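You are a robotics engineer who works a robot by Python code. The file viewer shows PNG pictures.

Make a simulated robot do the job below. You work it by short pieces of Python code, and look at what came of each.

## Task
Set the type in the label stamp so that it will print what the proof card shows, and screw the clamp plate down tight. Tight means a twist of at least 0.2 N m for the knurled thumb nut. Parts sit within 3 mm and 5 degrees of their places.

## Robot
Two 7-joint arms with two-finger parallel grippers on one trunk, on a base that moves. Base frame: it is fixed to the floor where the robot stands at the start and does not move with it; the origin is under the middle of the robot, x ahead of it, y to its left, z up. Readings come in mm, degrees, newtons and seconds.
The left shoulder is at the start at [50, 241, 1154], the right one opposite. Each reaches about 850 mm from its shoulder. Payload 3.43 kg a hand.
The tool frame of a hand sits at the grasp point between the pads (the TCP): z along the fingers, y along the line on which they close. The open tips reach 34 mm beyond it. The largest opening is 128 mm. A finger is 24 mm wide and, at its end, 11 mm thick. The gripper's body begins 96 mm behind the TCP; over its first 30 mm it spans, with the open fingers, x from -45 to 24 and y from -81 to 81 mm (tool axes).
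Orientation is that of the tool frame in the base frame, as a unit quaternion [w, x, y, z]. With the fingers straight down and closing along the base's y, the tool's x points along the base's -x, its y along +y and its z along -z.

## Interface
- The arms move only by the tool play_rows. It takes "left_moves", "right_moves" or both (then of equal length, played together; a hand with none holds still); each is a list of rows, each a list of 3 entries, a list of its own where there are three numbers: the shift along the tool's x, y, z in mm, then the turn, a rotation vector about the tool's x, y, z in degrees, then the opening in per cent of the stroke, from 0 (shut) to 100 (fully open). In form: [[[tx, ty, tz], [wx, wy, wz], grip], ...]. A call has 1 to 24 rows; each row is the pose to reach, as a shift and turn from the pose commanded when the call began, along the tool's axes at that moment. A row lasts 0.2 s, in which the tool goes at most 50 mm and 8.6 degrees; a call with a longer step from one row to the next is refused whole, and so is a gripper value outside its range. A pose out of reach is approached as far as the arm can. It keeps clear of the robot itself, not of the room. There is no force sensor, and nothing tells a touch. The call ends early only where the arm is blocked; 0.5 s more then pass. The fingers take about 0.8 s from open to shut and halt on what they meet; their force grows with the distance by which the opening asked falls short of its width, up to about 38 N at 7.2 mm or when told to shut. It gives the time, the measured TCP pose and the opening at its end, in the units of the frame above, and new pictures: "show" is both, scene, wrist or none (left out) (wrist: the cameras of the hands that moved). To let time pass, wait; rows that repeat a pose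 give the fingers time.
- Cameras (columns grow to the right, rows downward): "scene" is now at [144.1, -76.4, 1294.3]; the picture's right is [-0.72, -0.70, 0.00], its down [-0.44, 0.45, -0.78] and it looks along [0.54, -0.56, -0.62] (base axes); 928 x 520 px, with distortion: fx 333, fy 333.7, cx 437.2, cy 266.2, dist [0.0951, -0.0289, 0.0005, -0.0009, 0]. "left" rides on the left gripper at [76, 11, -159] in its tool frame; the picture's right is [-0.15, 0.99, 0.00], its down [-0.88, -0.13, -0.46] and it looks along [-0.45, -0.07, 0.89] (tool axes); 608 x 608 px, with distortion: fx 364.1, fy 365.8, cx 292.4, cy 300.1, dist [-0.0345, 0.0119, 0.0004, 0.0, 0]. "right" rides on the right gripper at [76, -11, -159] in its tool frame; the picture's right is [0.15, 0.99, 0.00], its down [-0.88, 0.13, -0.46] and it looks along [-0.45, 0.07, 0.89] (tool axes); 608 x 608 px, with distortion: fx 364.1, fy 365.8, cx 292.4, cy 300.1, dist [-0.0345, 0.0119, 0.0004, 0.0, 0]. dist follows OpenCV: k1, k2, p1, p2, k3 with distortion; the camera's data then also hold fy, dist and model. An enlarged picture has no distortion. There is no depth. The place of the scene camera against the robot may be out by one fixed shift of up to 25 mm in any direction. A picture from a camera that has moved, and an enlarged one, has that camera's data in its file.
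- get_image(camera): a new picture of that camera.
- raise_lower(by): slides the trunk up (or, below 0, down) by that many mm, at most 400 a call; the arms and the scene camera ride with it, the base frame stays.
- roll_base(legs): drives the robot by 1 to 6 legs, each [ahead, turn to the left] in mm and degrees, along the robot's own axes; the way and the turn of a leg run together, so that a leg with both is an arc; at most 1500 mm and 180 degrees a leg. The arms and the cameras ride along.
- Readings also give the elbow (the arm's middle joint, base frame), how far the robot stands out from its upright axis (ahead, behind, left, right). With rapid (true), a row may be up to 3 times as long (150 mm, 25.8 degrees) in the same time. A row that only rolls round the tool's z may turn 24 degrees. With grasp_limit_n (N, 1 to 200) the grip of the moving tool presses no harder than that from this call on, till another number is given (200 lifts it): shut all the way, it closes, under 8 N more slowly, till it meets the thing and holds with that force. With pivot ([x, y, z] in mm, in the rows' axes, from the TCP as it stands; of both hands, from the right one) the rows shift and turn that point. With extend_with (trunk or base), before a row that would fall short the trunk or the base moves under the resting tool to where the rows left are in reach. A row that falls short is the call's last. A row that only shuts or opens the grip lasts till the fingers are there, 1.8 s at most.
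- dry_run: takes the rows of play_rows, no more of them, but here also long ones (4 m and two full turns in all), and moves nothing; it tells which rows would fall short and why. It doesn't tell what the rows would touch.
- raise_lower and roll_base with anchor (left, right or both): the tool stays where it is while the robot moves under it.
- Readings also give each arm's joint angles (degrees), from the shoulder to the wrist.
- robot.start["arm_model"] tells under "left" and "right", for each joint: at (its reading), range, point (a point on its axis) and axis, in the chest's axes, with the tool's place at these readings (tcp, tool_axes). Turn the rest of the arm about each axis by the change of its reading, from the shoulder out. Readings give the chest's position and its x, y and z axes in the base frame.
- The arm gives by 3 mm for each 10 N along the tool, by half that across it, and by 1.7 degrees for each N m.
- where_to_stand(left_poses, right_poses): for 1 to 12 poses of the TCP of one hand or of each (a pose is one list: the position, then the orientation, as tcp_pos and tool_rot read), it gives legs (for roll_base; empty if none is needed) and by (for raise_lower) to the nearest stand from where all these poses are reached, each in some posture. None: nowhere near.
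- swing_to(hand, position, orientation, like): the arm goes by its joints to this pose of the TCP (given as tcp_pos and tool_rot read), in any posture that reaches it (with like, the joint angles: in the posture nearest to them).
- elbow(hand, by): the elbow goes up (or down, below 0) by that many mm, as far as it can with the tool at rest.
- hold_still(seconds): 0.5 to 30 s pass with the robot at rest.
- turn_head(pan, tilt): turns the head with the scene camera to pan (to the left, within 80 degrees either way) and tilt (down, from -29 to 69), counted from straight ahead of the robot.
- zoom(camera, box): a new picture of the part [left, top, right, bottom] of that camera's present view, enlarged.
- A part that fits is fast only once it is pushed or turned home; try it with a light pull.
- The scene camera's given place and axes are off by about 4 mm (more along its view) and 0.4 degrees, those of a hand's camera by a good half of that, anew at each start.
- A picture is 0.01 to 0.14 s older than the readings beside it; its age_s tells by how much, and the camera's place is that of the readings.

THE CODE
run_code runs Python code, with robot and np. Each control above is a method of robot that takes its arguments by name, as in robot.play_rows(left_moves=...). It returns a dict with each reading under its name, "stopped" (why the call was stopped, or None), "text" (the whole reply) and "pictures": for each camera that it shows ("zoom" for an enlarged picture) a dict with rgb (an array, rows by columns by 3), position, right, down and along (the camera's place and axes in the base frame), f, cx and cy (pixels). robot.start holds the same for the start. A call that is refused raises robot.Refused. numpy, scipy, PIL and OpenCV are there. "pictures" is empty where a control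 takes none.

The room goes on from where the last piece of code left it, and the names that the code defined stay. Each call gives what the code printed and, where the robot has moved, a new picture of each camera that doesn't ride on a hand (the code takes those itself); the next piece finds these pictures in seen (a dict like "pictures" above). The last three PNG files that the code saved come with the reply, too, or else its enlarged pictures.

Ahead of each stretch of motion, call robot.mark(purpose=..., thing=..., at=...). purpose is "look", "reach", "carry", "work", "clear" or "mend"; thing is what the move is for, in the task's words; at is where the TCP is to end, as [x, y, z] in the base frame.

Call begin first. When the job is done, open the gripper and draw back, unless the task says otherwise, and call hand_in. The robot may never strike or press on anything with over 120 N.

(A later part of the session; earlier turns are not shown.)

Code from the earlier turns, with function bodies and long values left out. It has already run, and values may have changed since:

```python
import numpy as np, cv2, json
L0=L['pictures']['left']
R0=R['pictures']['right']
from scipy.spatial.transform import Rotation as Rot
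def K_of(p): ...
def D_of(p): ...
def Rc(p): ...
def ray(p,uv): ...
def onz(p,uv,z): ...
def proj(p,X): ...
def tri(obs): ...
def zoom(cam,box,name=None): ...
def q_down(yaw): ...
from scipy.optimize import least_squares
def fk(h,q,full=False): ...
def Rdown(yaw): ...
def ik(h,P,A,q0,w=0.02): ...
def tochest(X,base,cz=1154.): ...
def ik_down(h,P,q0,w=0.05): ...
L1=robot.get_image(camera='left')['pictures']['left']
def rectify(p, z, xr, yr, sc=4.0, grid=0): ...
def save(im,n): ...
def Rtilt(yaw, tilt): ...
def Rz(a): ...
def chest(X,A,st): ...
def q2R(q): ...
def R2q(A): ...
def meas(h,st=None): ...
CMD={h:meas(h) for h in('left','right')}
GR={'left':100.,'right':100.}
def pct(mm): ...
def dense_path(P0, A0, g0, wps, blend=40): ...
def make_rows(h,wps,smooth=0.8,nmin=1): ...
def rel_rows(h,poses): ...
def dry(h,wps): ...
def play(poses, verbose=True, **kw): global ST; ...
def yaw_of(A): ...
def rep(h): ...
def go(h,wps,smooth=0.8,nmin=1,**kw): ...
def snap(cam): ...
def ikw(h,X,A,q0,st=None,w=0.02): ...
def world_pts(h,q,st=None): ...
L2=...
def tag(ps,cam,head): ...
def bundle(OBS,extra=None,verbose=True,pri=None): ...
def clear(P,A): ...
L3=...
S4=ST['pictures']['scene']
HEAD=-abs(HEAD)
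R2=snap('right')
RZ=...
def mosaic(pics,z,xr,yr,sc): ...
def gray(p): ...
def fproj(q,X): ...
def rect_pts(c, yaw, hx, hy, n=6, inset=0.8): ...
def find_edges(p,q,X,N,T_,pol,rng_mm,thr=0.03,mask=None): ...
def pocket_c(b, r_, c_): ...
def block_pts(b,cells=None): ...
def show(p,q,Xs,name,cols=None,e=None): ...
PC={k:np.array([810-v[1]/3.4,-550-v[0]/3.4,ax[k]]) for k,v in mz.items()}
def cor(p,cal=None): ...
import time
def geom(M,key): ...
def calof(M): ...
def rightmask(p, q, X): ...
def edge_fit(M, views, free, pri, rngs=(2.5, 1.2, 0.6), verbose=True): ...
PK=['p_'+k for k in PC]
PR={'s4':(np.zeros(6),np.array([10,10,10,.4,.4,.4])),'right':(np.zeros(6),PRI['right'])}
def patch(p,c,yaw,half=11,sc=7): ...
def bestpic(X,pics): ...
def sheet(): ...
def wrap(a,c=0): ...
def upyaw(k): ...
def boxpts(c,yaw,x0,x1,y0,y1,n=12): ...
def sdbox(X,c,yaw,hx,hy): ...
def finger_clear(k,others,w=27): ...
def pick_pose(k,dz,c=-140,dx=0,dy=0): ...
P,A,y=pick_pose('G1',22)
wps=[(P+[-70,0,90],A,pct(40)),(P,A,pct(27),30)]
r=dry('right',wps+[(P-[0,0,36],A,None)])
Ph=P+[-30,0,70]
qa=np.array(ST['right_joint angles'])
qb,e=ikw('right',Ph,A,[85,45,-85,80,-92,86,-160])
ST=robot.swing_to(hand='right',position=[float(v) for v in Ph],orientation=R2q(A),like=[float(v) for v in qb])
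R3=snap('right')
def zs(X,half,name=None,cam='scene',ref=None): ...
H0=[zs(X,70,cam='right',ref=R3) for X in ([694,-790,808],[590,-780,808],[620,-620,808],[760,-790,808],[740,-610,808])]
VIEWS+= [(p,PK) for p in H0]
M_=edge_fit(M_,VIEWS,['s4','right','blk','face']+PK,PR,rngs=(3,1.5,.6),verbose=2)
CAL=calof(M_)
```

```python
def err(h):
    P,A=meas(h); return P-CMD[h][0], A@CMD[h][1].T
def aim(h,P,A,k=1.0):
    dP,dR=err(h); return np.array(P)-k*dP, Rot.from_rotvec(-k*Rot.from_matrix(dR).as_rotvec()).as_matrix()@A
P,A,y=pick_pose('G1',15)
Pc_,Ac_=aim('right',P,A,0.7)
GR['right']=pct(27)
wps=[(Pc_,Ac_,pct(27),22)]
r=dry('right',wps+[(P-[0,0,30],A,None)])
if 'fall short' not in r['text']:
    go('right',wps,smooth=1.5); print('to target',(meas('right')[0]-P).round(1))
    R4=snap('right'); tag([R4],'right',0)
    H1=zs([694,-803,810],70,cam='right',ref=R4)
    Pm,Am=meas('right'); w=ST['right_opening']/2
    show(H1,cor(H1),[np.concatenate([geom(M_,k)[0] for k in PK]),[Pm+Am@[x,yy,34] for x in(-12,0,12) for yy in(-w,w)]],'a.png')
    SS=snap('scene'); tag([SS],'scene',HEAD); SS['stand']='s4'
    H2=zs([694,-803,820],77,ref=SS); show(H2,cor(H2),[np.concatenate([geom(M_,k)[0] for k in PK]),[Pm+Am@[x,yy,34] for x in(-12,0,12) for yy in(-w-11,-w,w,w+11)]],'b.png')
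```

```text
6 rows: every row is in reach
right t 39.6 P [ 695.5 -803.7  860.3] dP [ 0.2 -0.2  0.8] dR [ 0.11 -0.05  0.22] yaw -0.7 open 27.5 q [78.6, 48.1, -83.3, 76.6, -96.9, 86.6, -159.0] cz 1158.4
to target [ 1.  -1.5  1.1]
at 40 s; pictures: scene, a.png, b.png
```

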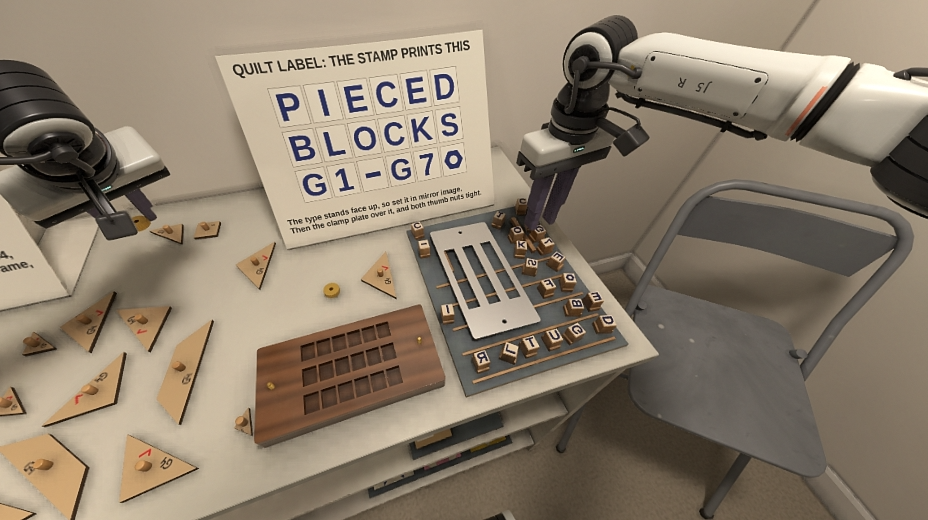

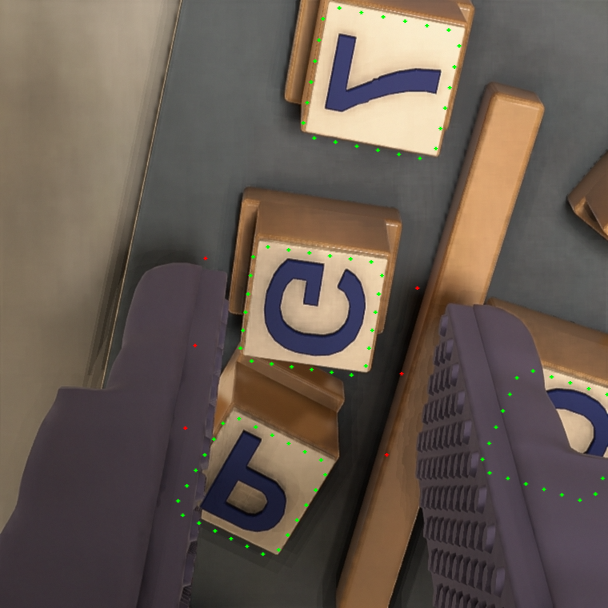

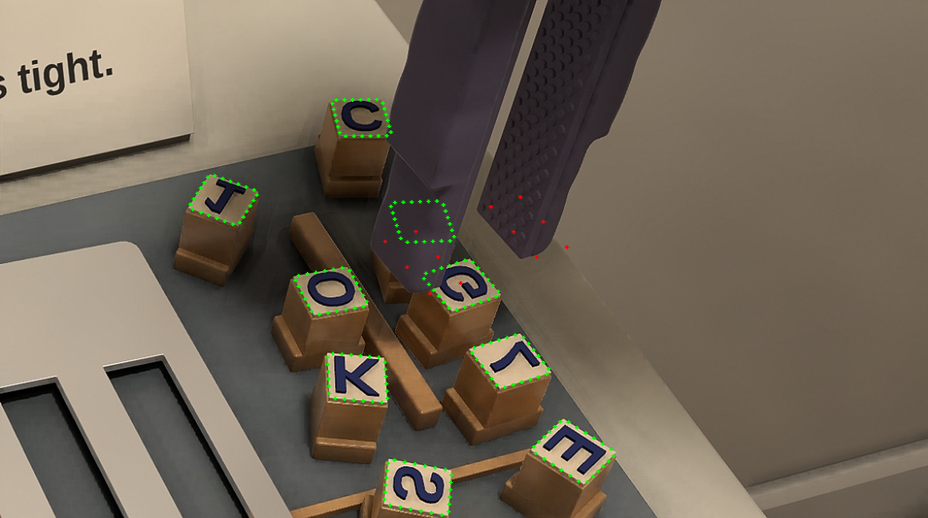

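```python
def crop(p,c,half,sc,grid=None):
    x0,y0=int(c[0]-half),int(c[1]-half); im=cv2.resize(p['rgb'][y0:y0+2*half,x0:x0+2*half],None,fx=sc,fy=sc,interpolation=cv2.INTER_CUBIC)
    im=(255*(im/255.)**0.7).astype(np.uint8); cv2.putText(im,f'{x0},{y0} x{sc}',(2,14),0,0.5,(255,255,0),1); return im
save(np.vstack([np.hstack([crop(R3,(180,235),15,12),crop(R3,(412,267),15,12)]),np.hstack([crop(H1,(226,272),45,4),crop(H1,(450,306),45,4)])]),'a.png')
save(np.hstack([crop(L1,(178,265),15,12),crop(L1,(410,232),15,12)]),'b.png')
```

```text
at 40 s; pictures: a.png, b.png
```

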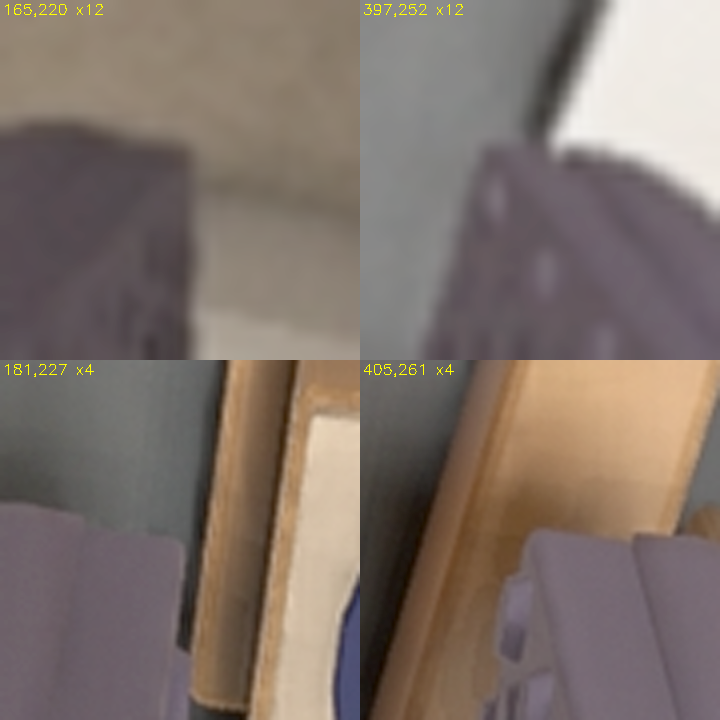

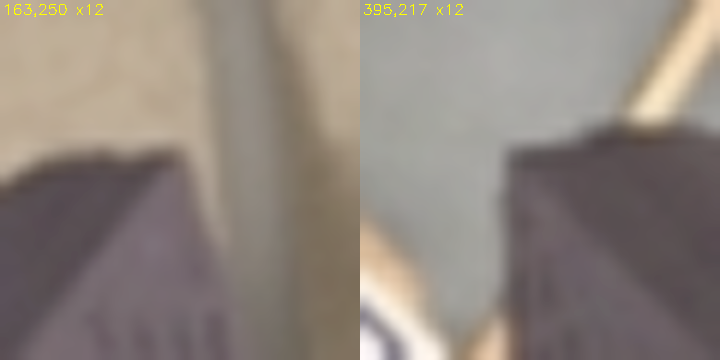

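```python
import inspect
def tool_of(p):
    # the tool pose that goes with a hand camera's picture (from its nominal mount)
    return p['tool']
Pm,Am=meas('right'); MNT={'right':(Am.T@(R4['position']-Pm),Am.T@Rc(R4))}
print(MNT)
def campic(p,h='right'):   # the same picture, with the camera given in tool axes
    q=dict(p); M=MNT[h][1]; q.update(position=MNT[h][0],right=M[:,0],down=M[:,1],along=M[:,2],M0=M); q.pop('stand',None); return q
FOBS=[(campic(R3),128.2,(180.5,231.8),(406.8,263.8),0.5),(campic(H1),27.5,(226.5,270.8),(446.5,303),1.0)]
def finger_res(Mm,cal):
    g0,tx,tz=Mm['fin']; out=[]
    for p,w,ua,ub,sg in FOBS:
        out.append(((fproj(cor(p,cal),[[tx,-w/2-g0,tz],[tx,w/2+g0,tz]])-[ua,ub])/sg).ravel())
    return np.concatenate(out)
def edge_fit(M,views,free,pri,rngs=(2.5,1.2,0.6),verbose=True,extra=None):
    M={k:np.array(v,float) for k,v in M.items()}; cut=np.cumsum([0]+[len(M[k]) for k in free])
    for rg in rngs:
        cal=calof(M); data=[]
        for p,keys in views:
            q=cor(p,cal); items=[]
            for key in keys:
                X,N,T_=geom(M,key); pol=1 if (key=='blk' or key[0]=='cells') else -1
                e,n,ok,pxmm=find_edges(p,q,X,N,T_,pol,rg,mask=rightmask(p,q,X) if p['cam']!='scene' else None)
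                if ok.sum()>=5: items.append((key,ok,e[ok],n[ok],np.hypot(0.6,0.12*np.median(pxmm))))
            if items: data.append((p,items,np.concatenate([i[2] for i in items]),np.concatenate([i[3] for i in items]),np.concatenate([np.full(len(i[2]),i[4]) for i in items])))
        def f(x):
            Mm=dict(M); Mm.update({k:x[cut[i]:cut[i+1]] for i,k in enumerate(free)}); cal=calof(Mm); res=[]; G={}
            for p,items,e,n,sg in data:
                for i in items:
                    if i[0] not in G: G[i[0]]=geom(Mm,i[0])[0]
                X=np.concatenate([G[i[0]][i[1]] for i in items]); z=((fproj(cor(p,cal),X)-e)*n).sum(1)/sg*0.5
                res.append(np.sign(z)*0.5*np.sqrt(np.log1p((z/0.5)**2)))
            for k in free:
                if k in pri: res.append((Mm[k]-pri[k][0])/pri[k][1])
            if extra: res.append(extra(Mm,cal))
            return np.concatenate(res)
        r=least_squares(f,np.concatenate([M[k] for k in free]),max_nfev=15,x_scale='jac')
        M.update({k:r.x[cut[i]:cut[i+1]] for i,k in enumerate(free)})
    sd=np.sqrt(np.diag(np.linalg.pinv(r.jac.T@r.jac)))
    if verbose:
        print('n',len(r.fun),'median |r|',np.median(np.abs(r.fun)).round(2))
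        for i,k in enumerate(free):
            if verbose>1 or not k.startswith('p_'): print(k,M[k].round(2),'sd',sd[cut[i]:cut[i+1]].round(2))
    M['_n']=np.array([len(r.fun)]); return M
NV=[]
def newview(pics,keys,sd=(.3,.3,.3,.04,.04,.04)):
    k='n_%d'%len(NV); NV.append(k); M_[k]=np.zeros(6); CAL[k]=M_[k]; PR[k]=(np.zeros(6),np.array(sd))
    for p in pics:
        p['stand']=k
        if keys is not None: VIEWS.append((p,keys))
    return k
newview(RZ,None); newview(H0,None); newview([H1],['p_G1','p_7','p_P'])
M_['fin']=np.array([.6,12,34]); PR['fin']=(np.array([.6,12,34]),np.array([.5,.4,.4]))
PR['right']=(np.zeros(6),np.array([2,2,2.5,.2,.2,.2]))
def calof(M):
    c=dict(CAL); c.update({k:v for k,v in M.items() if k in('s4','right','left') or k.startswith('n_')}); return c
t=time.time()
M_=edge_fit(M_,VIEWS,['s4','right','blk','face','fin']+NV+PK,PR,rngs=(1.2,.7),extra=finger_res); CAL=calof(M_); print(time.time()-t,finger_res(M_,CAL).round(1),M_['p_G1'],meas('right')[0])
show(H1,cor(H1),[np.concatenate([geom(M_,k)[0] for k in PK]),[Pm+Am@[x,yy,34] for x in(-12,0,12) for yy in(-w,w)]],'a.png');
```

```text
{'right': (array([  76.20990082,   -9.39419342, -159.46598429]), array([[ 0.14693543, -0.88047759, -0.45074293],
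       [ 0.98914394,  0.13174274,  0.06510088],
       [ 0.00206225, -0.45541526,  0.89027675]]))}
n 2410 median |r| 0.09
s4 [ 1.42 -8.63  1.92  0.    0.14 -0.21] sd [0.84 0.72 1.06 0.05 0.05 0.09]
right [-2.95 -0.96 -3.17 -0.01  0.23  0.1 ] sd [0.23 0.46 0.89 0.06 0.06 0.08]
blk [ 586.88 -415.07  805.76   -6.56   36.22   21.63   24.75   18.74] sd [0.75 0.6  1.07 0.09 0.07 0.04 0.08 0.07]
face [811.72  18.08  17.07] sd [1.01 0.04 0.04]
fin [ 0.74 11.87 34.06] sd [0.12 0.39 0.39]
n_0 [ 0.16 -0.04  0.24  0.01 -0.03 -0.04] sd [0.28 0.28 0.28 0.04 0.04 0.03]
n_1 [-0.15  0.21 -0.26  0.01  0.02  0.05] sd [0.23 0.23 0.25 0.03 0.03 0.03]
n_2 [ 0.03 -0.15  0.01 -0.01 -0.   -0.01] sd [0.24 0.24 0.27 0.04 0.04 0.04]
9.22938346862793 [ 0.4 -0.5  1.3 -0.1 -0.3  0.6 -0.6 -0.5] [ 691.91980885 -805.53802589   89.15854537] [ 695.5 -803.7  860.3]
at 40 s; pictures: a.png
```

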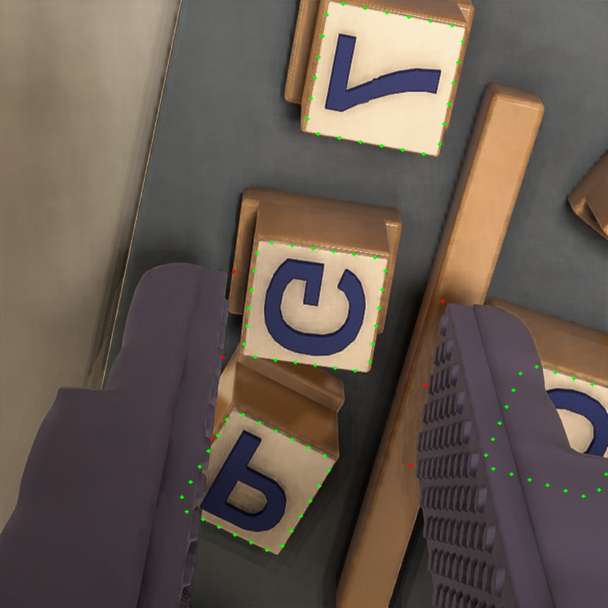

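```python
print(R3['position'],R4['position'],H1['position'],[snap('right')['position'] for i in range(3)])
A3=Rdown(-0.9); print(A3.T@(R3['position']-[663.2,-802.7,933.4]))
print(Rdown(-8.05).T@(R2['position']-[393.6,-796.0,1132.4]), Rdown(0).T@(R0['position']-[241.1,-367.6,1133.0]))
print(ST['right_tool_rot'],Am.round(4), Rc(R4).round(4))
print(robot.get_image(camera='right').keys())
print(robot.dry_run(right_moves=[[[0,0,0],[0,0,0],21]]).keys())
```

```text
[ 588.1 -813.6 1094.2] [ 619.5 -812.5 1019.9] [ 619.5 -812.5 1019.9] [array([ 619.5, -812.5, 1019.9]), array([ 619.5, -812.5, 1019.9]), array([ 619.5, -812.5, 1019.9])]
[  74.91952534  -12.07827482 -160.8       ]
[  77.00240434   -8.97160668 -161.2       ] [  76.8  -11.5 -160. ]
[-0.001, 0.006, 1.0, 0.001] [[-0.9999  0.012  -0.002 ]
 [ 0.012   0.9999  0.002 ]
 [ 0.002   0.002  -1.    ]] [[-1.351e-01  8.829e-01  4.497e-01]
 [ 9.908e-01  1.203e-01  6.150e-02]
 [ 2.000e-04  4.539e-01 -8.911e-01]]
dict_keys(['stopped', 'text', 'taken', 'pictures'])
dict_keys(['stopped', 'text', 'every row is in reach', 'pictures'])
at 40 s; pictures: scene
```

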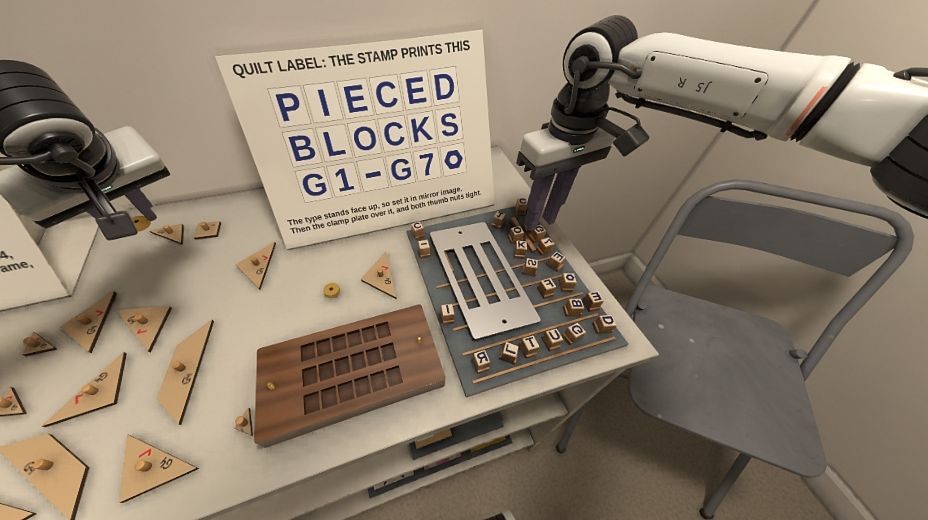

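```python
def mount(sg):
    hd=np.array([-0.9895,sg*0.1445,0]); hd/=np.linalg.norm(hd); st=0.4556; ct=np.sqrt(1-st*st)
    al=hd*st+[0,0,ct]; dn=hd*ct-np.array([0,0,st]); return np.array([76.2,-sg*11.1,-159.6]),np.stack([np.cross(dn,al),dn,al],1)
MNT={'right':mount(1),'left':mount(-1)}; print(MNT['right'][1].round(4))
def tool_of(p):
    t,M=MNT[p['cam']]; A=Rc(p)@M.T; return np.array(p['position'])-A@t,A
for p in (R0,R2,R3,R4,L0,L2,L3):
    P_,A_=tool_of(p); print(p['cam'],P_.round(2),A_[:,2].round(4),round(yaw_of(A_),2))
print(CMD['right'][0],CMD['right'][1][:,2],yaw_of(CMD['right'][1]))
FOBS=[(campic(R3),128.2,(180.5,231.8),(406.8,263.8),0.5),(campic(H1),27.5,(226.5,270.8),(446.5,303),1.0)]
M_=edge_fit(M_,VIEWS,['s4','right','blk','face','fin']+NV+PK,PR,rngs=(1.,),extra=finger_res); CAL=calof(M_); print(finger_res(M_,CAL).round(1),M_['p_G1'])
# the sort's body, from this close view
cp=cor(H1); v=M_['p_G1']; zf=M_['face'][0]
def in_plane(cp,uv,X0,n):
    d=ray(cp,uv); return cp['position']+d*(((np.array(X0)-cp['position'])@n)/(d@n))[:,None]
G=Rz(v[2]); c0=np.array([v[0],v[1],zf])
X=in_plane(cp,[(243,187),(402,209),(241,196),(400,224),(258,206),(387,223),(254,235),(389,253)],c0+G[:,1]*8.8,G[:,1]); print(((X-c0)@G).round(1))
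```

```text
[[ 0.1445 -0.8808 -0.4508]
 [ 0.9895  0.1286  0.0658]
 [-0.     -0.4556  0.8902]]
right [ 240.46 -367.7  1133.4 ] [-2.0e-04  1.2e-03 -1.0e+00] 0.08
right [ 392.85 -794.34 1133.88] [-0.0016 -0.004  -1.    ] -7.99
right [ 665.06 -803.67  934.89] [ 3.9e-03 -9.0e-04 -1.0e+00] -0.77
right [ 695.5  -802.14  860.15] [-1.9e-03 -1.0e-04 -1.0e+00] -0.55
left [ 373.55   -3.3  1127.02] [ 1.6e-03 -1.0e-04 -1.0e+00] 0.01
left [ 929.26 -195.17  924.9 ] [ 0.4727  0.246  -0.8462] 27.86
left [1015.38 -127.84  852.53] [ 0.4407  0.3692 -0.8182] 40.03
[ 695.31120944 -803.52962352  859.54817938] [-2.79985332e-03  1.67373393e-05 -9.99996080e-01] -0.9038390757124596
n 2422 median |r| 0.09
s4 [ 1.28 -7.48  1.55 -0.01  0.13 -0.17] sd [0.84 0.72 1.06 0.05 0.05 0.09]
right [-1.52 -0.8  -2.94 -0.    0.24  0.05] sd [0.23 0.46 0.89 0.06 0.06 0.08]
blk [ 586.59 -413.9   805.72   -6.51   36.2    21.61   24.73   18.72] sd [0.75 0.6  1.07 0.09 0.07 0.04 0.08 0.07]
face [811.71  18.08  17.06] sd [1.01 0.04 0.04]
fin [ 0.74 11.85 34.05] sd [0.12 0.39 0.39]
n_0 [ 0.15 -0.11  0.23  0.01 -0.03 -0.05] sd [0.28 0.28 0.28 0.04 0.04 0.03]
n_1 [-0.15  0.23 -0.23  0.01  0.02  0.05] sd [0.23 0.23 0.25 0.03 0.03 0.03]
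n_2 [ 0.04 -0.12  0.01 -0.01 -0.   -0.01] sd [0.24 0.24 0.27 0.04 0.04 0.04]
[ 0.3  0.   1.3 -0.6 -0.3  0.9 -0.5 -0.7] [ 691.89668548 -804.07820724   89.22039064]
[[-12.1   8.8 -24.6]
 [ 12.4   8.8 -25.3]
 [-12.2   8.8 -19.5]
 [ 11.7   8.8 -17.1]
 [ -9.5   8.8 -15.6]
 [  9.7   8.8 -16.6]
 [ -9.7   8.8  -1.2]
 [  9.3   8.8  -2. ]]
at 40 s; pictures: none, as the robot has not moved
```

```python
def true_pose(p):   # tool pose in the map, from a registered hand picture
    P_,A_=tool_of(p); d=CAL.get(p.get('stand'),np.zeros(6)); Rd=Rot.from_rotvec(np.radians(d[3:])).as_matrix()
    c=cor(p)['position']; c0=cor(dict(p,stand=None))['position']; return c+Rd@(P_-c0),Rd@A_
def aim_true(h,P,A,Pt,At):
    # command that brings the true pose (Pt,At) to (P,A); only yaw is corrected
    dy=wrap(yaw_of(A)-yaw_of(At)); return CMD[h][0]+(P-Pt), Rdown(yaw_of(CMD[h][1])+dy)
Pt,At=true_pose(H1); print(Pt)
P,A,y=pick_pose('G1',-14)
Pc_,Ac_=aim_true('right',P,A,Pt,At)
ps=make_rows('right',[(Pc_+[0,0,16],Ac_,None,12),(Pc_,Ac_,None,12)],smooth=0.8)
GRIP=pct(14)
play({'right':ps+[(Pc_,Ac_,GRIP)]})
R5=snap('right'); tag([R5],'right',0)
BOX=[233,215,353,335]
H3=zoom('right',BOX,'a.png'); tag([H3],'right',0); print(tool_of(H3)[0]-CMD['right'][0])
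```

```text
[ 695.54126215 -802.29234598  860.16143101]
right t 41.5 P [ 692.5 -805.8  831.5] dP [ 0.8 -0.5  0.4] dR [ 0.    0.23 -0.13] yaw -1.3 open 18.0 q [75.7, 48.1, -84.0, 76.1, -98.0, 83.3, -158.8] cz 1158.4
[-1.24921594  0.48311814  1.02171777]
at 42 s; pictures: scene, a.png
```

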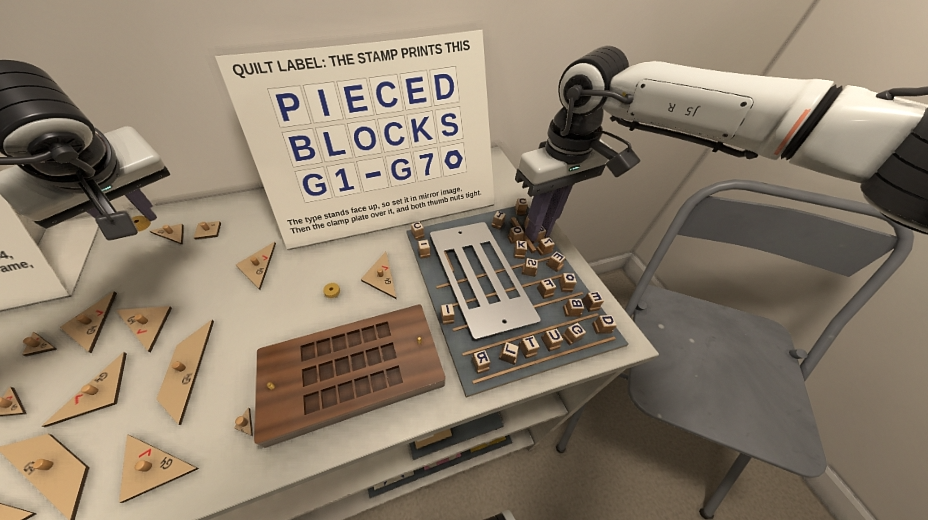

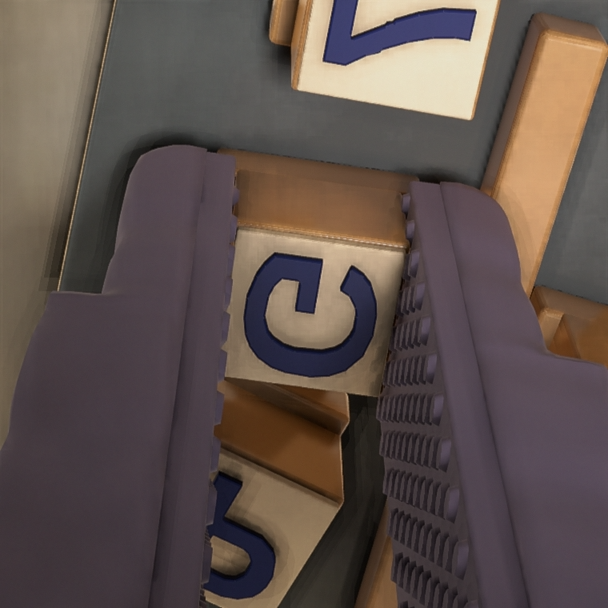

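```python
def register(pics,keys,sd=(.9,.9,.9,.12,.12,.12),rngs=(2.0,1.0,.5),verbose=True):
    k=newview(pics,None,sd)
    M=edge_fit(M_,[(p,keys) for p in pics],[k],PR,rngs=rngs,verbose=verbose); M_[k]=M[k]; CAL[k]=M[k]; return true_pose(pics[0])
H4=zoom('right',[150,20,450,320],'b.png'); tag([H4],'right',0)
TRAY=[k for k in PC]
TRAY.remove('G1')
Pt,At=register([H3,H4],['p_'+k for k in TRAY]); print('true',Pt.round(2),'true-cmd',(Pt-CMD['right'][0]).round(2),At[:,2].round(4),yaw_of(At))
zh=(Pt[2]-M_['face'][0]); print('face z in tool',zh)
cq=cor(campic(H3))
X=onz(cq,[(240,226),(405,248),(226,377),(379,397)],zh); print(X.round(2))
for hh in (24,25,26,27): print(hh,onz(cq,[(222,150),(415,176)],zh+hh).round(2).tolist())
print(onz(cq,[(233,155),(412,181)],34).round(2))
show(H4,cor(H4),[np.concatenate([geom(M_,'p_'+k)[0] for k in TRAY])],'b.png');
save(crop(H3,(320,230),130,4),'c.png')
```

```text
n 155 median |r| 0.12
n_3 [ 1.32  0.35 -0.55  0.03 -0.09 -0.05] sd [0.34 0.34 0.24 0.1  0.1  0.05]
true [ 691.98 -804.47  831.69] true-cmd [0.32 0.85 0.59] [-2.3e-03  9.0e-04 -1.0e+00] -1.2519136328109508
face z in tool 19.9762850209886
[[ 9.01 -8.46 19.98]
 [ 9.07  9.11 19.98]
 [-8.61 -7.68 19.98]
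 [-8.61  9.28 19.98]]
24 [[8.93, -11.18, 43.98], [9.04, 11.64, 43.98]]
25 [[8.6, -11.17, 44.98], [8.71, 11.76, 44.98]]
26 [[8.26, -11.16, 45.98], [8.37, 11.88, 45.98]]
27 [[7.92, -11.15, 46.98], [8.04, 11.99, 46.98]]
[[11.88 -9.98 34.  ]
 [11.76 10.22 34.  ]]
at 42 s; pictures: b.png, c.png
```

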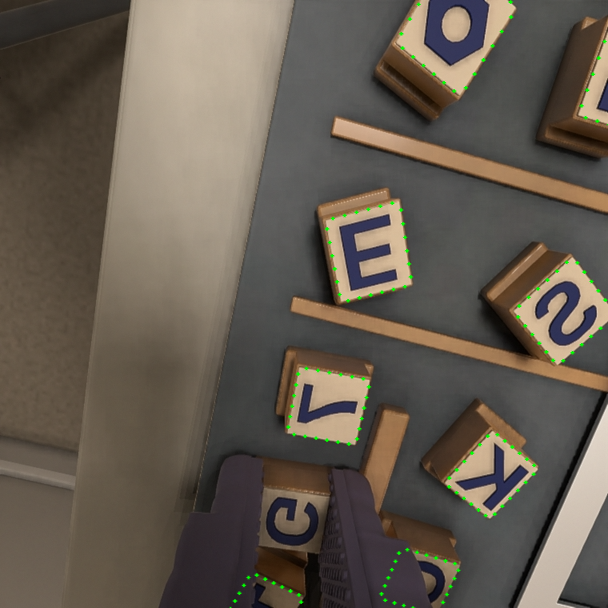

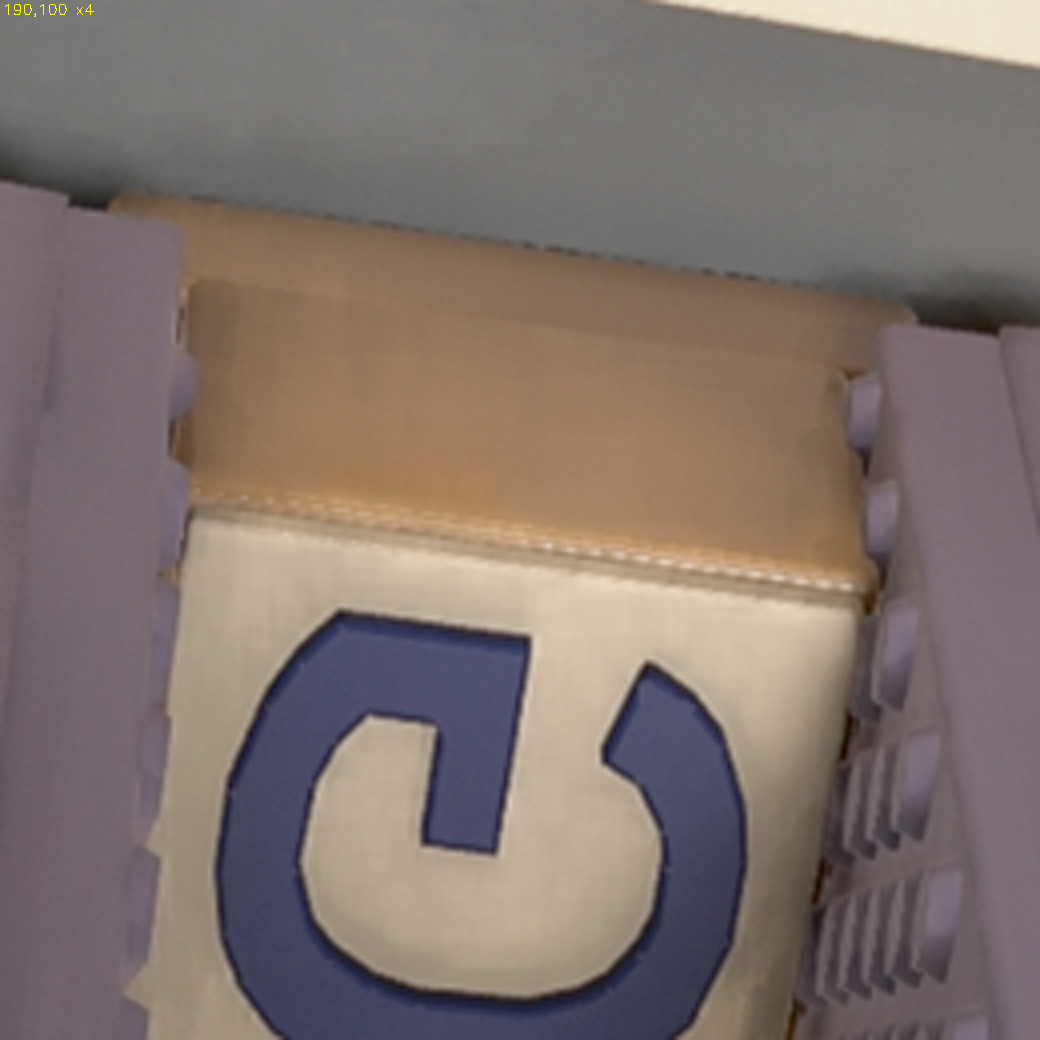

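```python
def dense_path(P0,A0,g0,wps,wmax=7.9):
    Ps=[np.array(P0,float)]+[np.array(w[0],float) for w in wps]; As=[A0]+[w[1] for w in wps]; gs=[g0]
    for w in wps: gs.append(gs[-1] if w[2] is None else w[2])
    vs=[w[3] if len(w)>3 else 46. for w in wps]; cost=[]
    for i in range(len(wps)):
        d=np.linalg.norm(Ps[i+1]-Ps[i]); rv=np.degrees(Rot.from_matrix(As[i].T@As[i+1]).as_rotvec()); an=np.linalg.norm(rv)
        cost.append(max(d/vs[i],an/(WROLL if np.hypot(rv[0],rv[1])<1e-3 else wmax),1e-3))
    return Ps,As,gs,np.r_[0,np.cumsum(cost)]
WROLL=18.
def carry_wps(h,Pe,ye,zc,g=None,vdown=16,lift=None,vup=22):
    # up, over (turning by yaw without wrapping), down
    P0=CMD[h][0]; y0=YAW[h]; Pa=np.array([P0[0],P0[1],max(lift or zc,P0[2])]); Pb=np.array([Pe[0],Pe[1],max(zc,Pe[2])])
    w=[(Pa,Rdown(y0),None,vup)]; n=6
    for i in range(1,n+1):
        s_=i/n; w.append((Pa+(Pb-Pa)*s_+[0,0,14*np.sin(np.pi*s_)],Rdown(y0+(ye-y0)*s_),g))
    w.append((np.array(Pe),Rdown(ye),g,vdown)); return w
YAW={'right':yaw_of(CMD['right'][1])}
HP=25.0
def place_pose(cell,hand,gap,flip=0):
    # hand: (x,y,z of the face in the tool); gap: foot above the block's top
    b=M_['blk']; y=b[3]-90+flip; A=Rdown(y); c=pocket_c(b,*cell)
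    return c+[0,0,gap+HP]-A@np.array(hand),y
hand=np.array([-0.05,0.2,19.98])
Pe,ye=place_pose((2,0),hand,6); print(Pe,ye)
wps=carry_wps('right',Pe,ye,885)
r=dry('right',wps)
if 'fall short' not in r['text']:
    robot.mark(purpose='carry',thing='type G',at=[float(v) for v in Pe-[0,0,12]])
    try:
        go('right',wps,smooth=1.0); YAW['right']=ye
        H5=zoom('right',BOX,'a.png'); H6=zoom('right',[130,0,480,350],'b.png'); tag([H5,H6],'right',0)
    except robot.Refused as e: print('refused',e)
```

```text
[ 544.3025133  -463.40680664  856.70319663] -96.51330042812621
14 rows: every row is in reach
refused row 4 steps farther than a row can; nothing moved
at 42 s; pictures: scene
```

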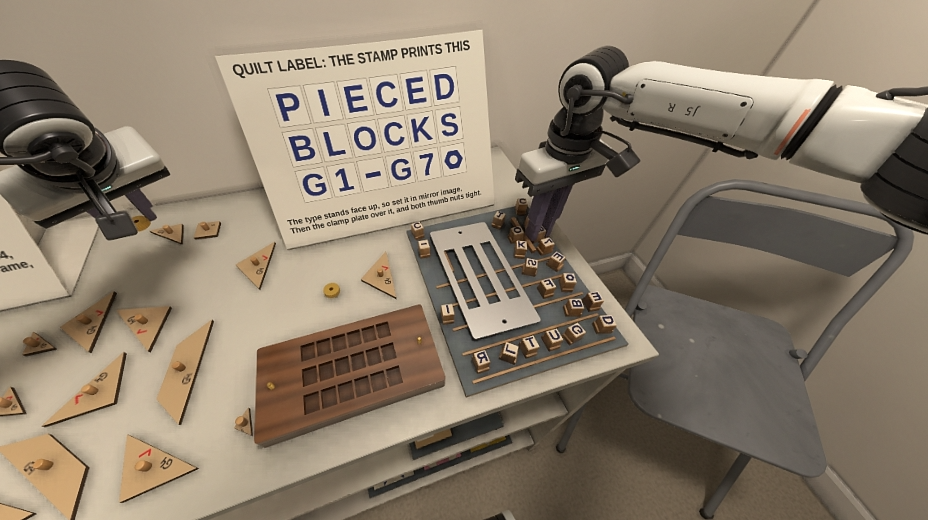

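```python
WROLL=8.3
wps=carry_wps('right',Pe,ye,885)
go('right',wps,smooth=1.0); YAW['right']=ye
H5=zoom('right',BOX,'a.png'); H6=zoom('right',[130,0,480,350],'b.png'); tag([H5,H6],'right',0)
```

```text
right t 45.3 P [ 545.2 -464.1  857. ] dP [ 0.9 -0.7  0.3] dR [0.01 0.16 0.35] yaw -96.2 open 18.0 q [74.2, 18.2, -86.6, 112.1, -104.4, 94.2, 1.1] cz 1157.3
at 45 s; pictures: scene, a.png, b.png
```

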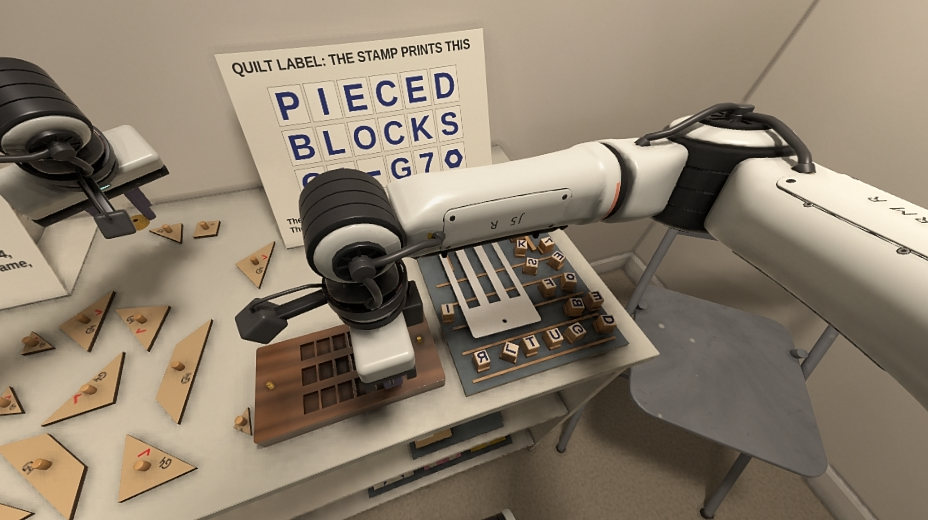

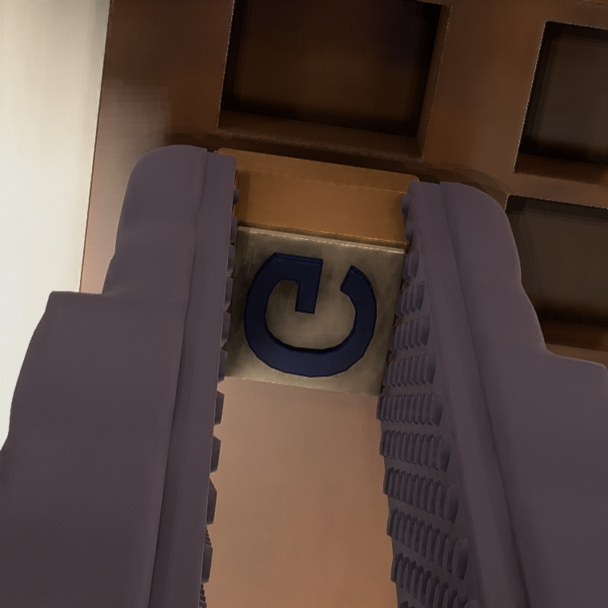

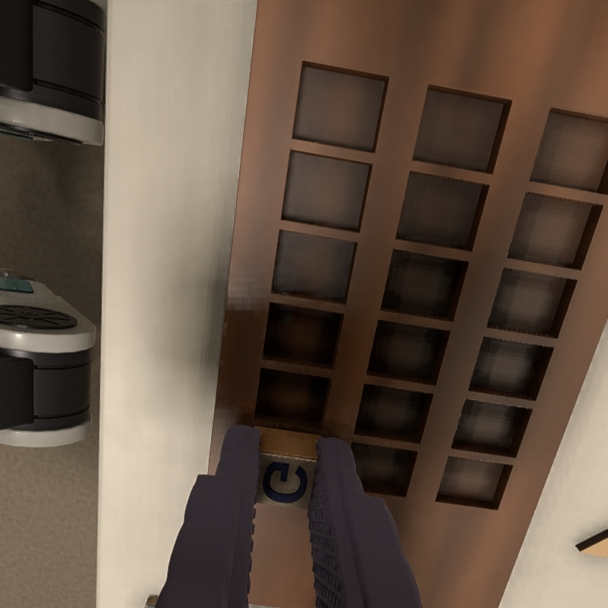

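```python
H7=zoom('right',[250,25,500,275]); tag([H7],'right',0)
H8=zoom('right',[255,150,435,330]); tag([H8],'right',0)
cells=tuple((i,j) for i in range(3) for j in range(6) if (i,j)!=(2,0))
kk=newview([H7,H8],[('cells',cells)],(.7,.7,.7,.1,.1,.1)); H5['stand']=H6['stand']=kk
for k in NV[:3]: PR[k]=(np.zeros(6),np.array([.7,.7,.7,.1,.1,.1]))
VIEWS.append((H4,['p_'+k for k in TRAY]))
M_=edge_fit(M_,VIEWS,[kk],PR,rngs=(2,1,.5)); 
M_=edge_fit(M_,VIEWS,['s4','right','blk','face','fin']+NV+PK,PR,rngs=(.6,.4),extra=finger_res); CAL=calof(M_)
for p,n in ((H7,'a.png'),(H8,'b.png'),(H5,'c.png')):
    im=show(dict(p,rgb=(255*(p['rgb']/255.)**0.6).astype(np.uint8)),cor(p),[geom(M_,'blk')[0]],n)
Pt,At=true_pose(H7); print(Pt,Pt-CMD['right'][0],At[:,2],yaw_of(At))
```

```text
n 2817 median |r| 0.1
n_4 [ 1.13  1.33 -0.22  0.1  -0.12 -0.12] sd [0.3  0.3  0.17 0.08 0.08 0.04]
n 2940 median |r| 0.09
s4 [ 0.73 -8.54  1.27 -0.04  0.15 -0.09] sd [0.77 0.79 1.1  0.05 0.05 0.09]
right [-1.57 -0.72 -3.14  0.04  0.26  0.01] sd [0.31 0.48 0.86 0.08 0.08 0.09]
blk [ 585.24 -414.99  806.77   -6.42   36.07   21.56   24.64   18.64] sd [0.61 0.64 1.   0.1  0.07 0.04 0.06 0.05]
face [812.61  18.03  17.02] sd [0.97 0.04 0.04]
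fin [ 0.76 11.97 34.06] sd [0.12 0.36 0.39]
n_0 [ 0.41 -0.47  0.19 -0.01 -0.03 -0.02] sd [0.53 0.53 0.53 0.07 0.07 0.05]
n_1 [-0.4   0.09 -0.18  0.02  0.05  0.11] sd [0.45 0.43 0.4  0.07 0.07 0.05]
n_2 [-0.38 -0.1   0.15 -0.01  0.03 -0.03] sd [0.47 0.46 0.5  0.09 0.09 0.09]
n_3 [ 0.84  0.39 -0.32  0.02 -0.07  0.02] sd [0.5  0.49 0.46 0.11 0.1  0.07]
n_4 [ 0.2   0.24  0.03  0.01 -0.04 -0.1 ] sd [0.56 0.6  0.46 0.09 0.09 0.06]
[ 543.59124835 -461.8842503   856.61162795] [-0.71126495  1.52255634 -0.09156868] [-0.00173659 -0.00107662 -0.99999791] -96.15407530202576
at 45 s; pictures: a.png, b.png, c.png
```

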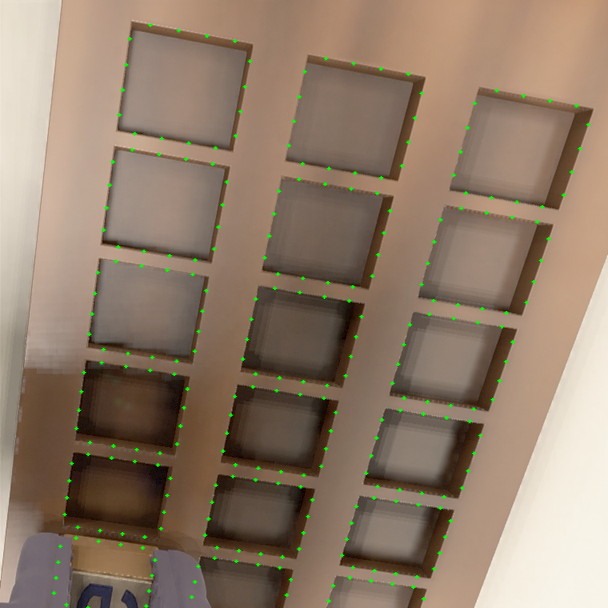

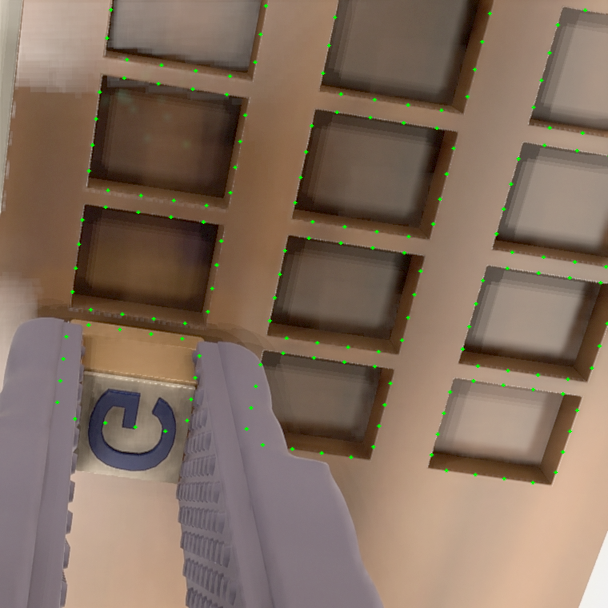

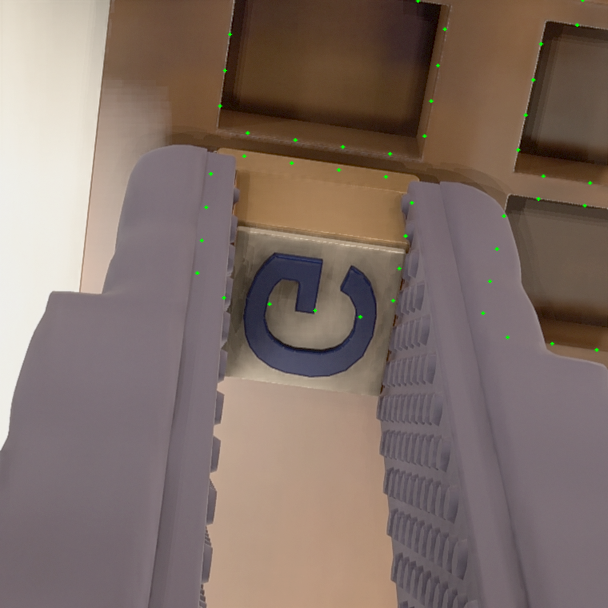

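```python
def inhand(p,zh,x0=0.,name=None,verbose=True):
    cq=cor(campic(p)); out={}
    ys=np.linspace(-6.5,6.5,14); o=np.ones_like(ys)
    for nm,xe,z,sg,pol in (('far',-8.5,zh,-1,-1),('near',8.5,zh,1,-1)):
        x=x0+xe
        for rg in ((2.5,.8) if nm=='far' else (.45,.3)):
            X=np.c_[x*o,ys,z*o]; e,n,ok,_=find_edges(p,cq,X,np.outer(o,[sg,0,0]),np.outer(o,[0,1,0]),pol,rg,thr=0.01)
            if ok.sum()<5: break
            W=onz(cq,e[ok],z); x=np.median(W[:,0])
        out[nm]=(round(float(x-xe),2),int(ok.sum()),round(float(np.degrees(np.polyfit(W[:,1],W[:,0],1)[0])),1) if ok.sum()>4 else None)
        if nm=='far': x0=x-xe
    # the foot's near bottom edge, of either polarity
    best=None
    for pol in (-1,1):
        X=np.c_[(x0+8.65)*o,ys,(zh+HP)*o]; e,n,ok,_=find_edges(p,cq,X,np.outer(o,[1,0,0]),np.outer(o,[0,1,0]),pol,.9,thr=0.02)
        if ok.sum()>6:
            W=onz(cq,e[ok],zh+HP); out['foot%+d'%pol]=(round(float(np.median(W[:,0])-8.65),2),int(ok.sum()))
    if verbose: print('in hand',out)
    return out
zh=true_pose(H3)[0][2]-M_['face'][0]; print(zh)
inhand(H3,zh); ih=inhand(H5,zh)
cq=cor(campic(H5)); print(onz(cq,[(218,149),(419,177)],zh+HP).round(2), onz(cq,[(233,155),(412,181)],34.06).round(2))
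hand=np.array([(ih['far'][0]+ih['near'][0])/2,0.15,zh])
Pe,ye=place_pose((2,0),hand,1.5); print('move by',Pe-Pt,wrap(ye-yaw_of(At)))
Pc_,Ac_=aim_true('right',Pe,Rdown(ye),Pt,At)
go('right',[(Pc_,Ac_,None,5)],smooth=0.5,nmin=2); YAW['right']=yaw_of(Ac_)
def block_look(cells,names=(None,None)):
    a=zoom('right',BOX,names[0]); b=zoom('right',[235,60,475,300],names[1]); tag([a,b],'right',0)
    Pt,At=register([b,a],[('cells',cells)],rngs=(1.5,.8,.4),verbose=False); return a,b,Pt,At
H5,H6,Pt,At=block_look(cells,('a.png',None))
print('left to go',(Pe-Pt).round(2),wrap(ye-yaw_of(At)),At[:,2])
```

```text
19.28269680306846
in hand {'far': (0.37, 14, -0.1), 'near': (0.47, 14, -0.2), 'foot-1': (0.48, 14), 'foot+1': (0.82, 14)}
in hand {'far': (0.36, 11, -0.1), 'near': (0.36, 0, None), 'foot-1': (0.64, 14)}
[[  9.01 -11.66  44.28]
 [  9.03  12.17  44.28]] [[11.98 -9.99 34.06]
 [11.88 10.23 34.06]]
move by [-0.41219296 -2.98429115 -4.05845453] -0.26695167042419143
right t 46.1 P [ 544.3 -465.9  852.7] dP [0.4 0.5 0.1] dR [0.   0.   0.05] yaw -96.7 open 18.0 q [73.8, 18.7, -87.0, 112.3, -105.0, 93.7, 1.4] cz 1157.3
left to go [ 0.43 -0.41  0.3 ] 0.21078754343284345 [-1.91996311e-03  4.72955214e-05 -9.99998156e-01]
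at 46 s; pictures: scene, a.png
```

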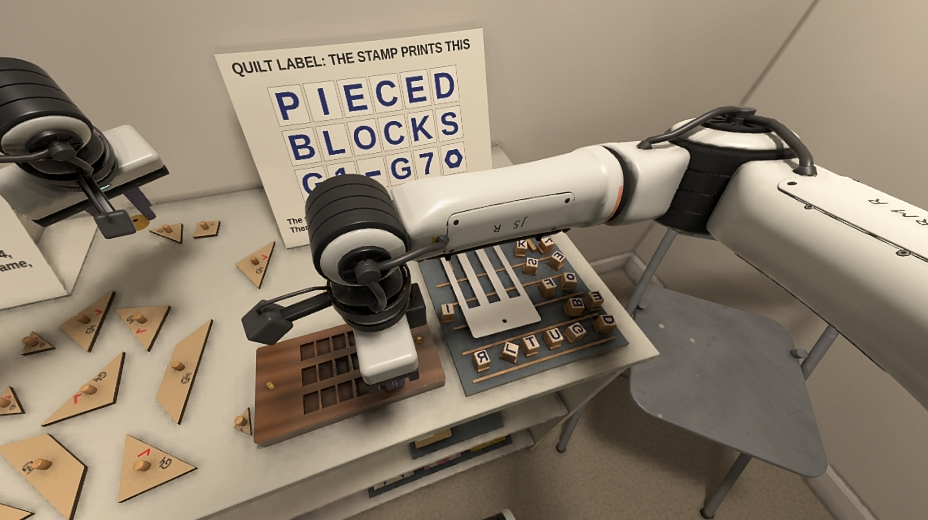

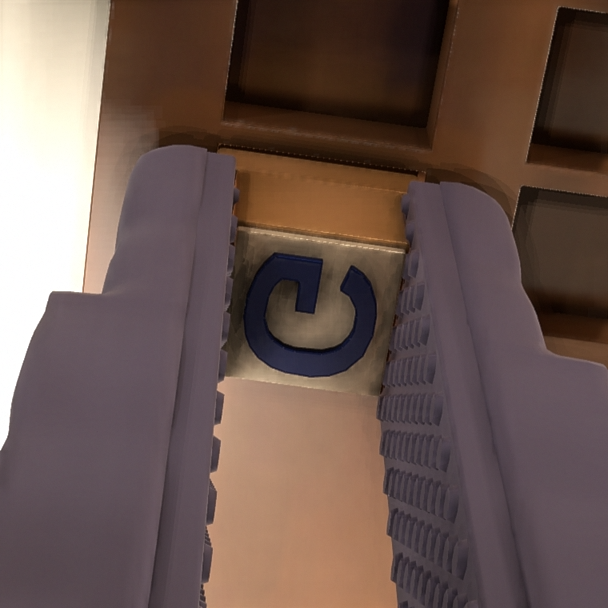

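```python
Pc_,Ac_=aim_true('right',Pe,Rdown(ye),Pt,At)
Pc_[2]=CMD['right'][0][2]
zt=Pt[2]-(Pe[2]-1.5); print('gap now',zt)
play({'right':[(Pc_,Ac_,GRIP),(Pc_-[0,0,2.2],Ac_,GRIP),(Pc_-[0,0,zt+5],Ac_,GRIP)]})
H5,H6,Pt,At=block_look(cells,('a.png',None))
print('off',(Pt-Pe).round(2),'gap',Pt[2]-(Pe[2]-1.5),wrap(ye-yaw_of(At))); inhand(H5,zh,0.4)
```

```text
gap now 1.2006256233413524
right t 46.9 P [ 544.6 -467.1  846.5] dP [ 0.3 -0.3  0.1] dR [-0.16  0.01 -0.16] yaw -96.7 open 18.0 q [73.3, 18.8, -87.5, 111.9, -105.6, 93.2, 1.0] cz 1157.3
off [ 0.31 -0.1  -6.17] gap -4.671041268853628 0.21912251104129155
in hand {'far': (0.37, 14, 0.0), 'near': (0.37, 0, None), 'foot-1': (-0.37, 14), 'foot+1': (0.14, 14)}
at 47 s; pictures: scene, a.png
```

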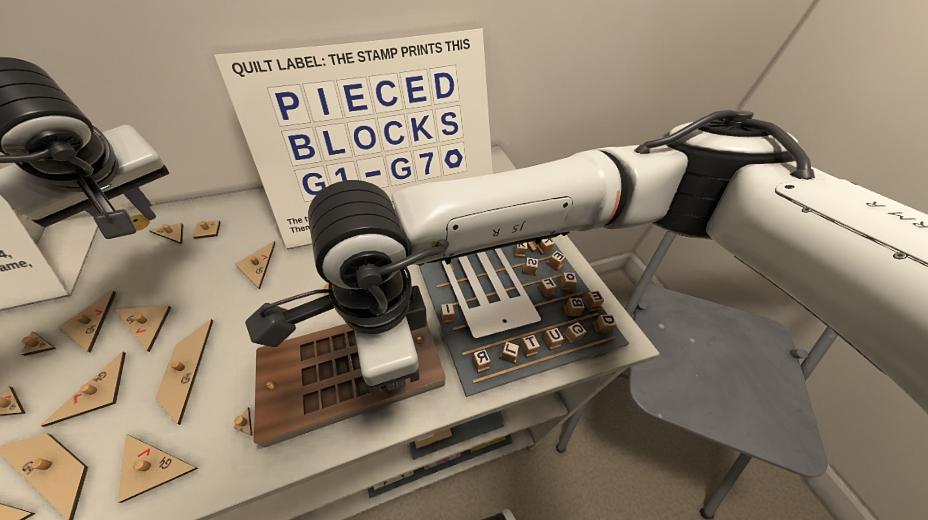

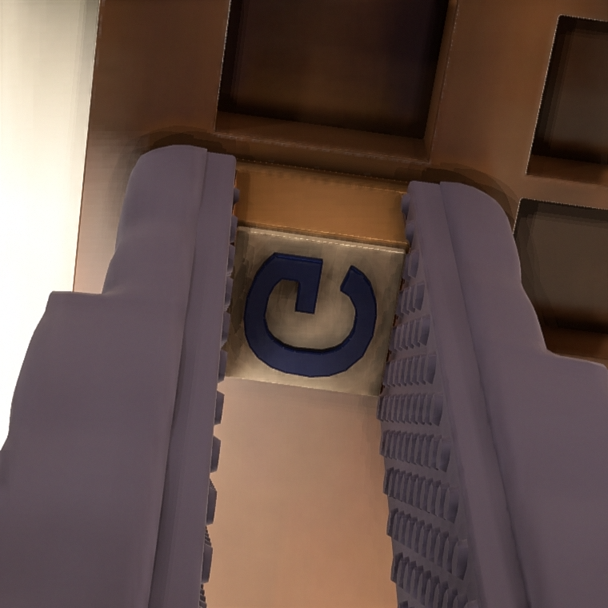

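```python
P0,A0=CMD['right']; OPEN=pct(25)
robot.mark(purpose='clear',thing='type G',at=[float(v) for v in P0-[0,0,2.8]])
play({'right':[(P0-[0,0,2.8],A0,GRIP),(P0-[0,0,2.8],A0,OPEN)]})
H5,H6,Pt,At=block_look(cells,('a.png',None))
print('gap',Pt[2]-(Pe[2]-1.5))
cq=cor(campic(H5))
for dz in (0,.5,1,1.5): print(dz,inhand(H5,zh+dz,0.4,verbose=False))
```

```text
right t 47.8 P [ 544.7 -467.1  843. ] dP [ 0.4 -0.3 -0.6] dR [ 0.    0.   -0.16] yaw -96.7 open 25.3 q [73.0, 18.8, -87.7, 111.8, -106.1, 92.9, 1.0] cz 1157.3
gap -7.381688919099815
0 {'far': (0.41, 14, 0.1), 'near': (0.81, 14, 0.1), 'foot+1': (0.83, 14)}
0.5 {'far': (0.17, 14, 0.1), 'near': (0.62, 14, 0.1), 'foot+1': (0.66, 14)}
1 {'far': (-0.07, 14, 0.1), 'near': (-0.07, 0, None), 'foot+1': (0.49, 14)}
1.5 {'far': (-0.31, 14, 0.1), 'near': (-0.31, 1, None), 'foot+1': (0.32, 14)}
at 48 s; pictures: scene, a.png
```

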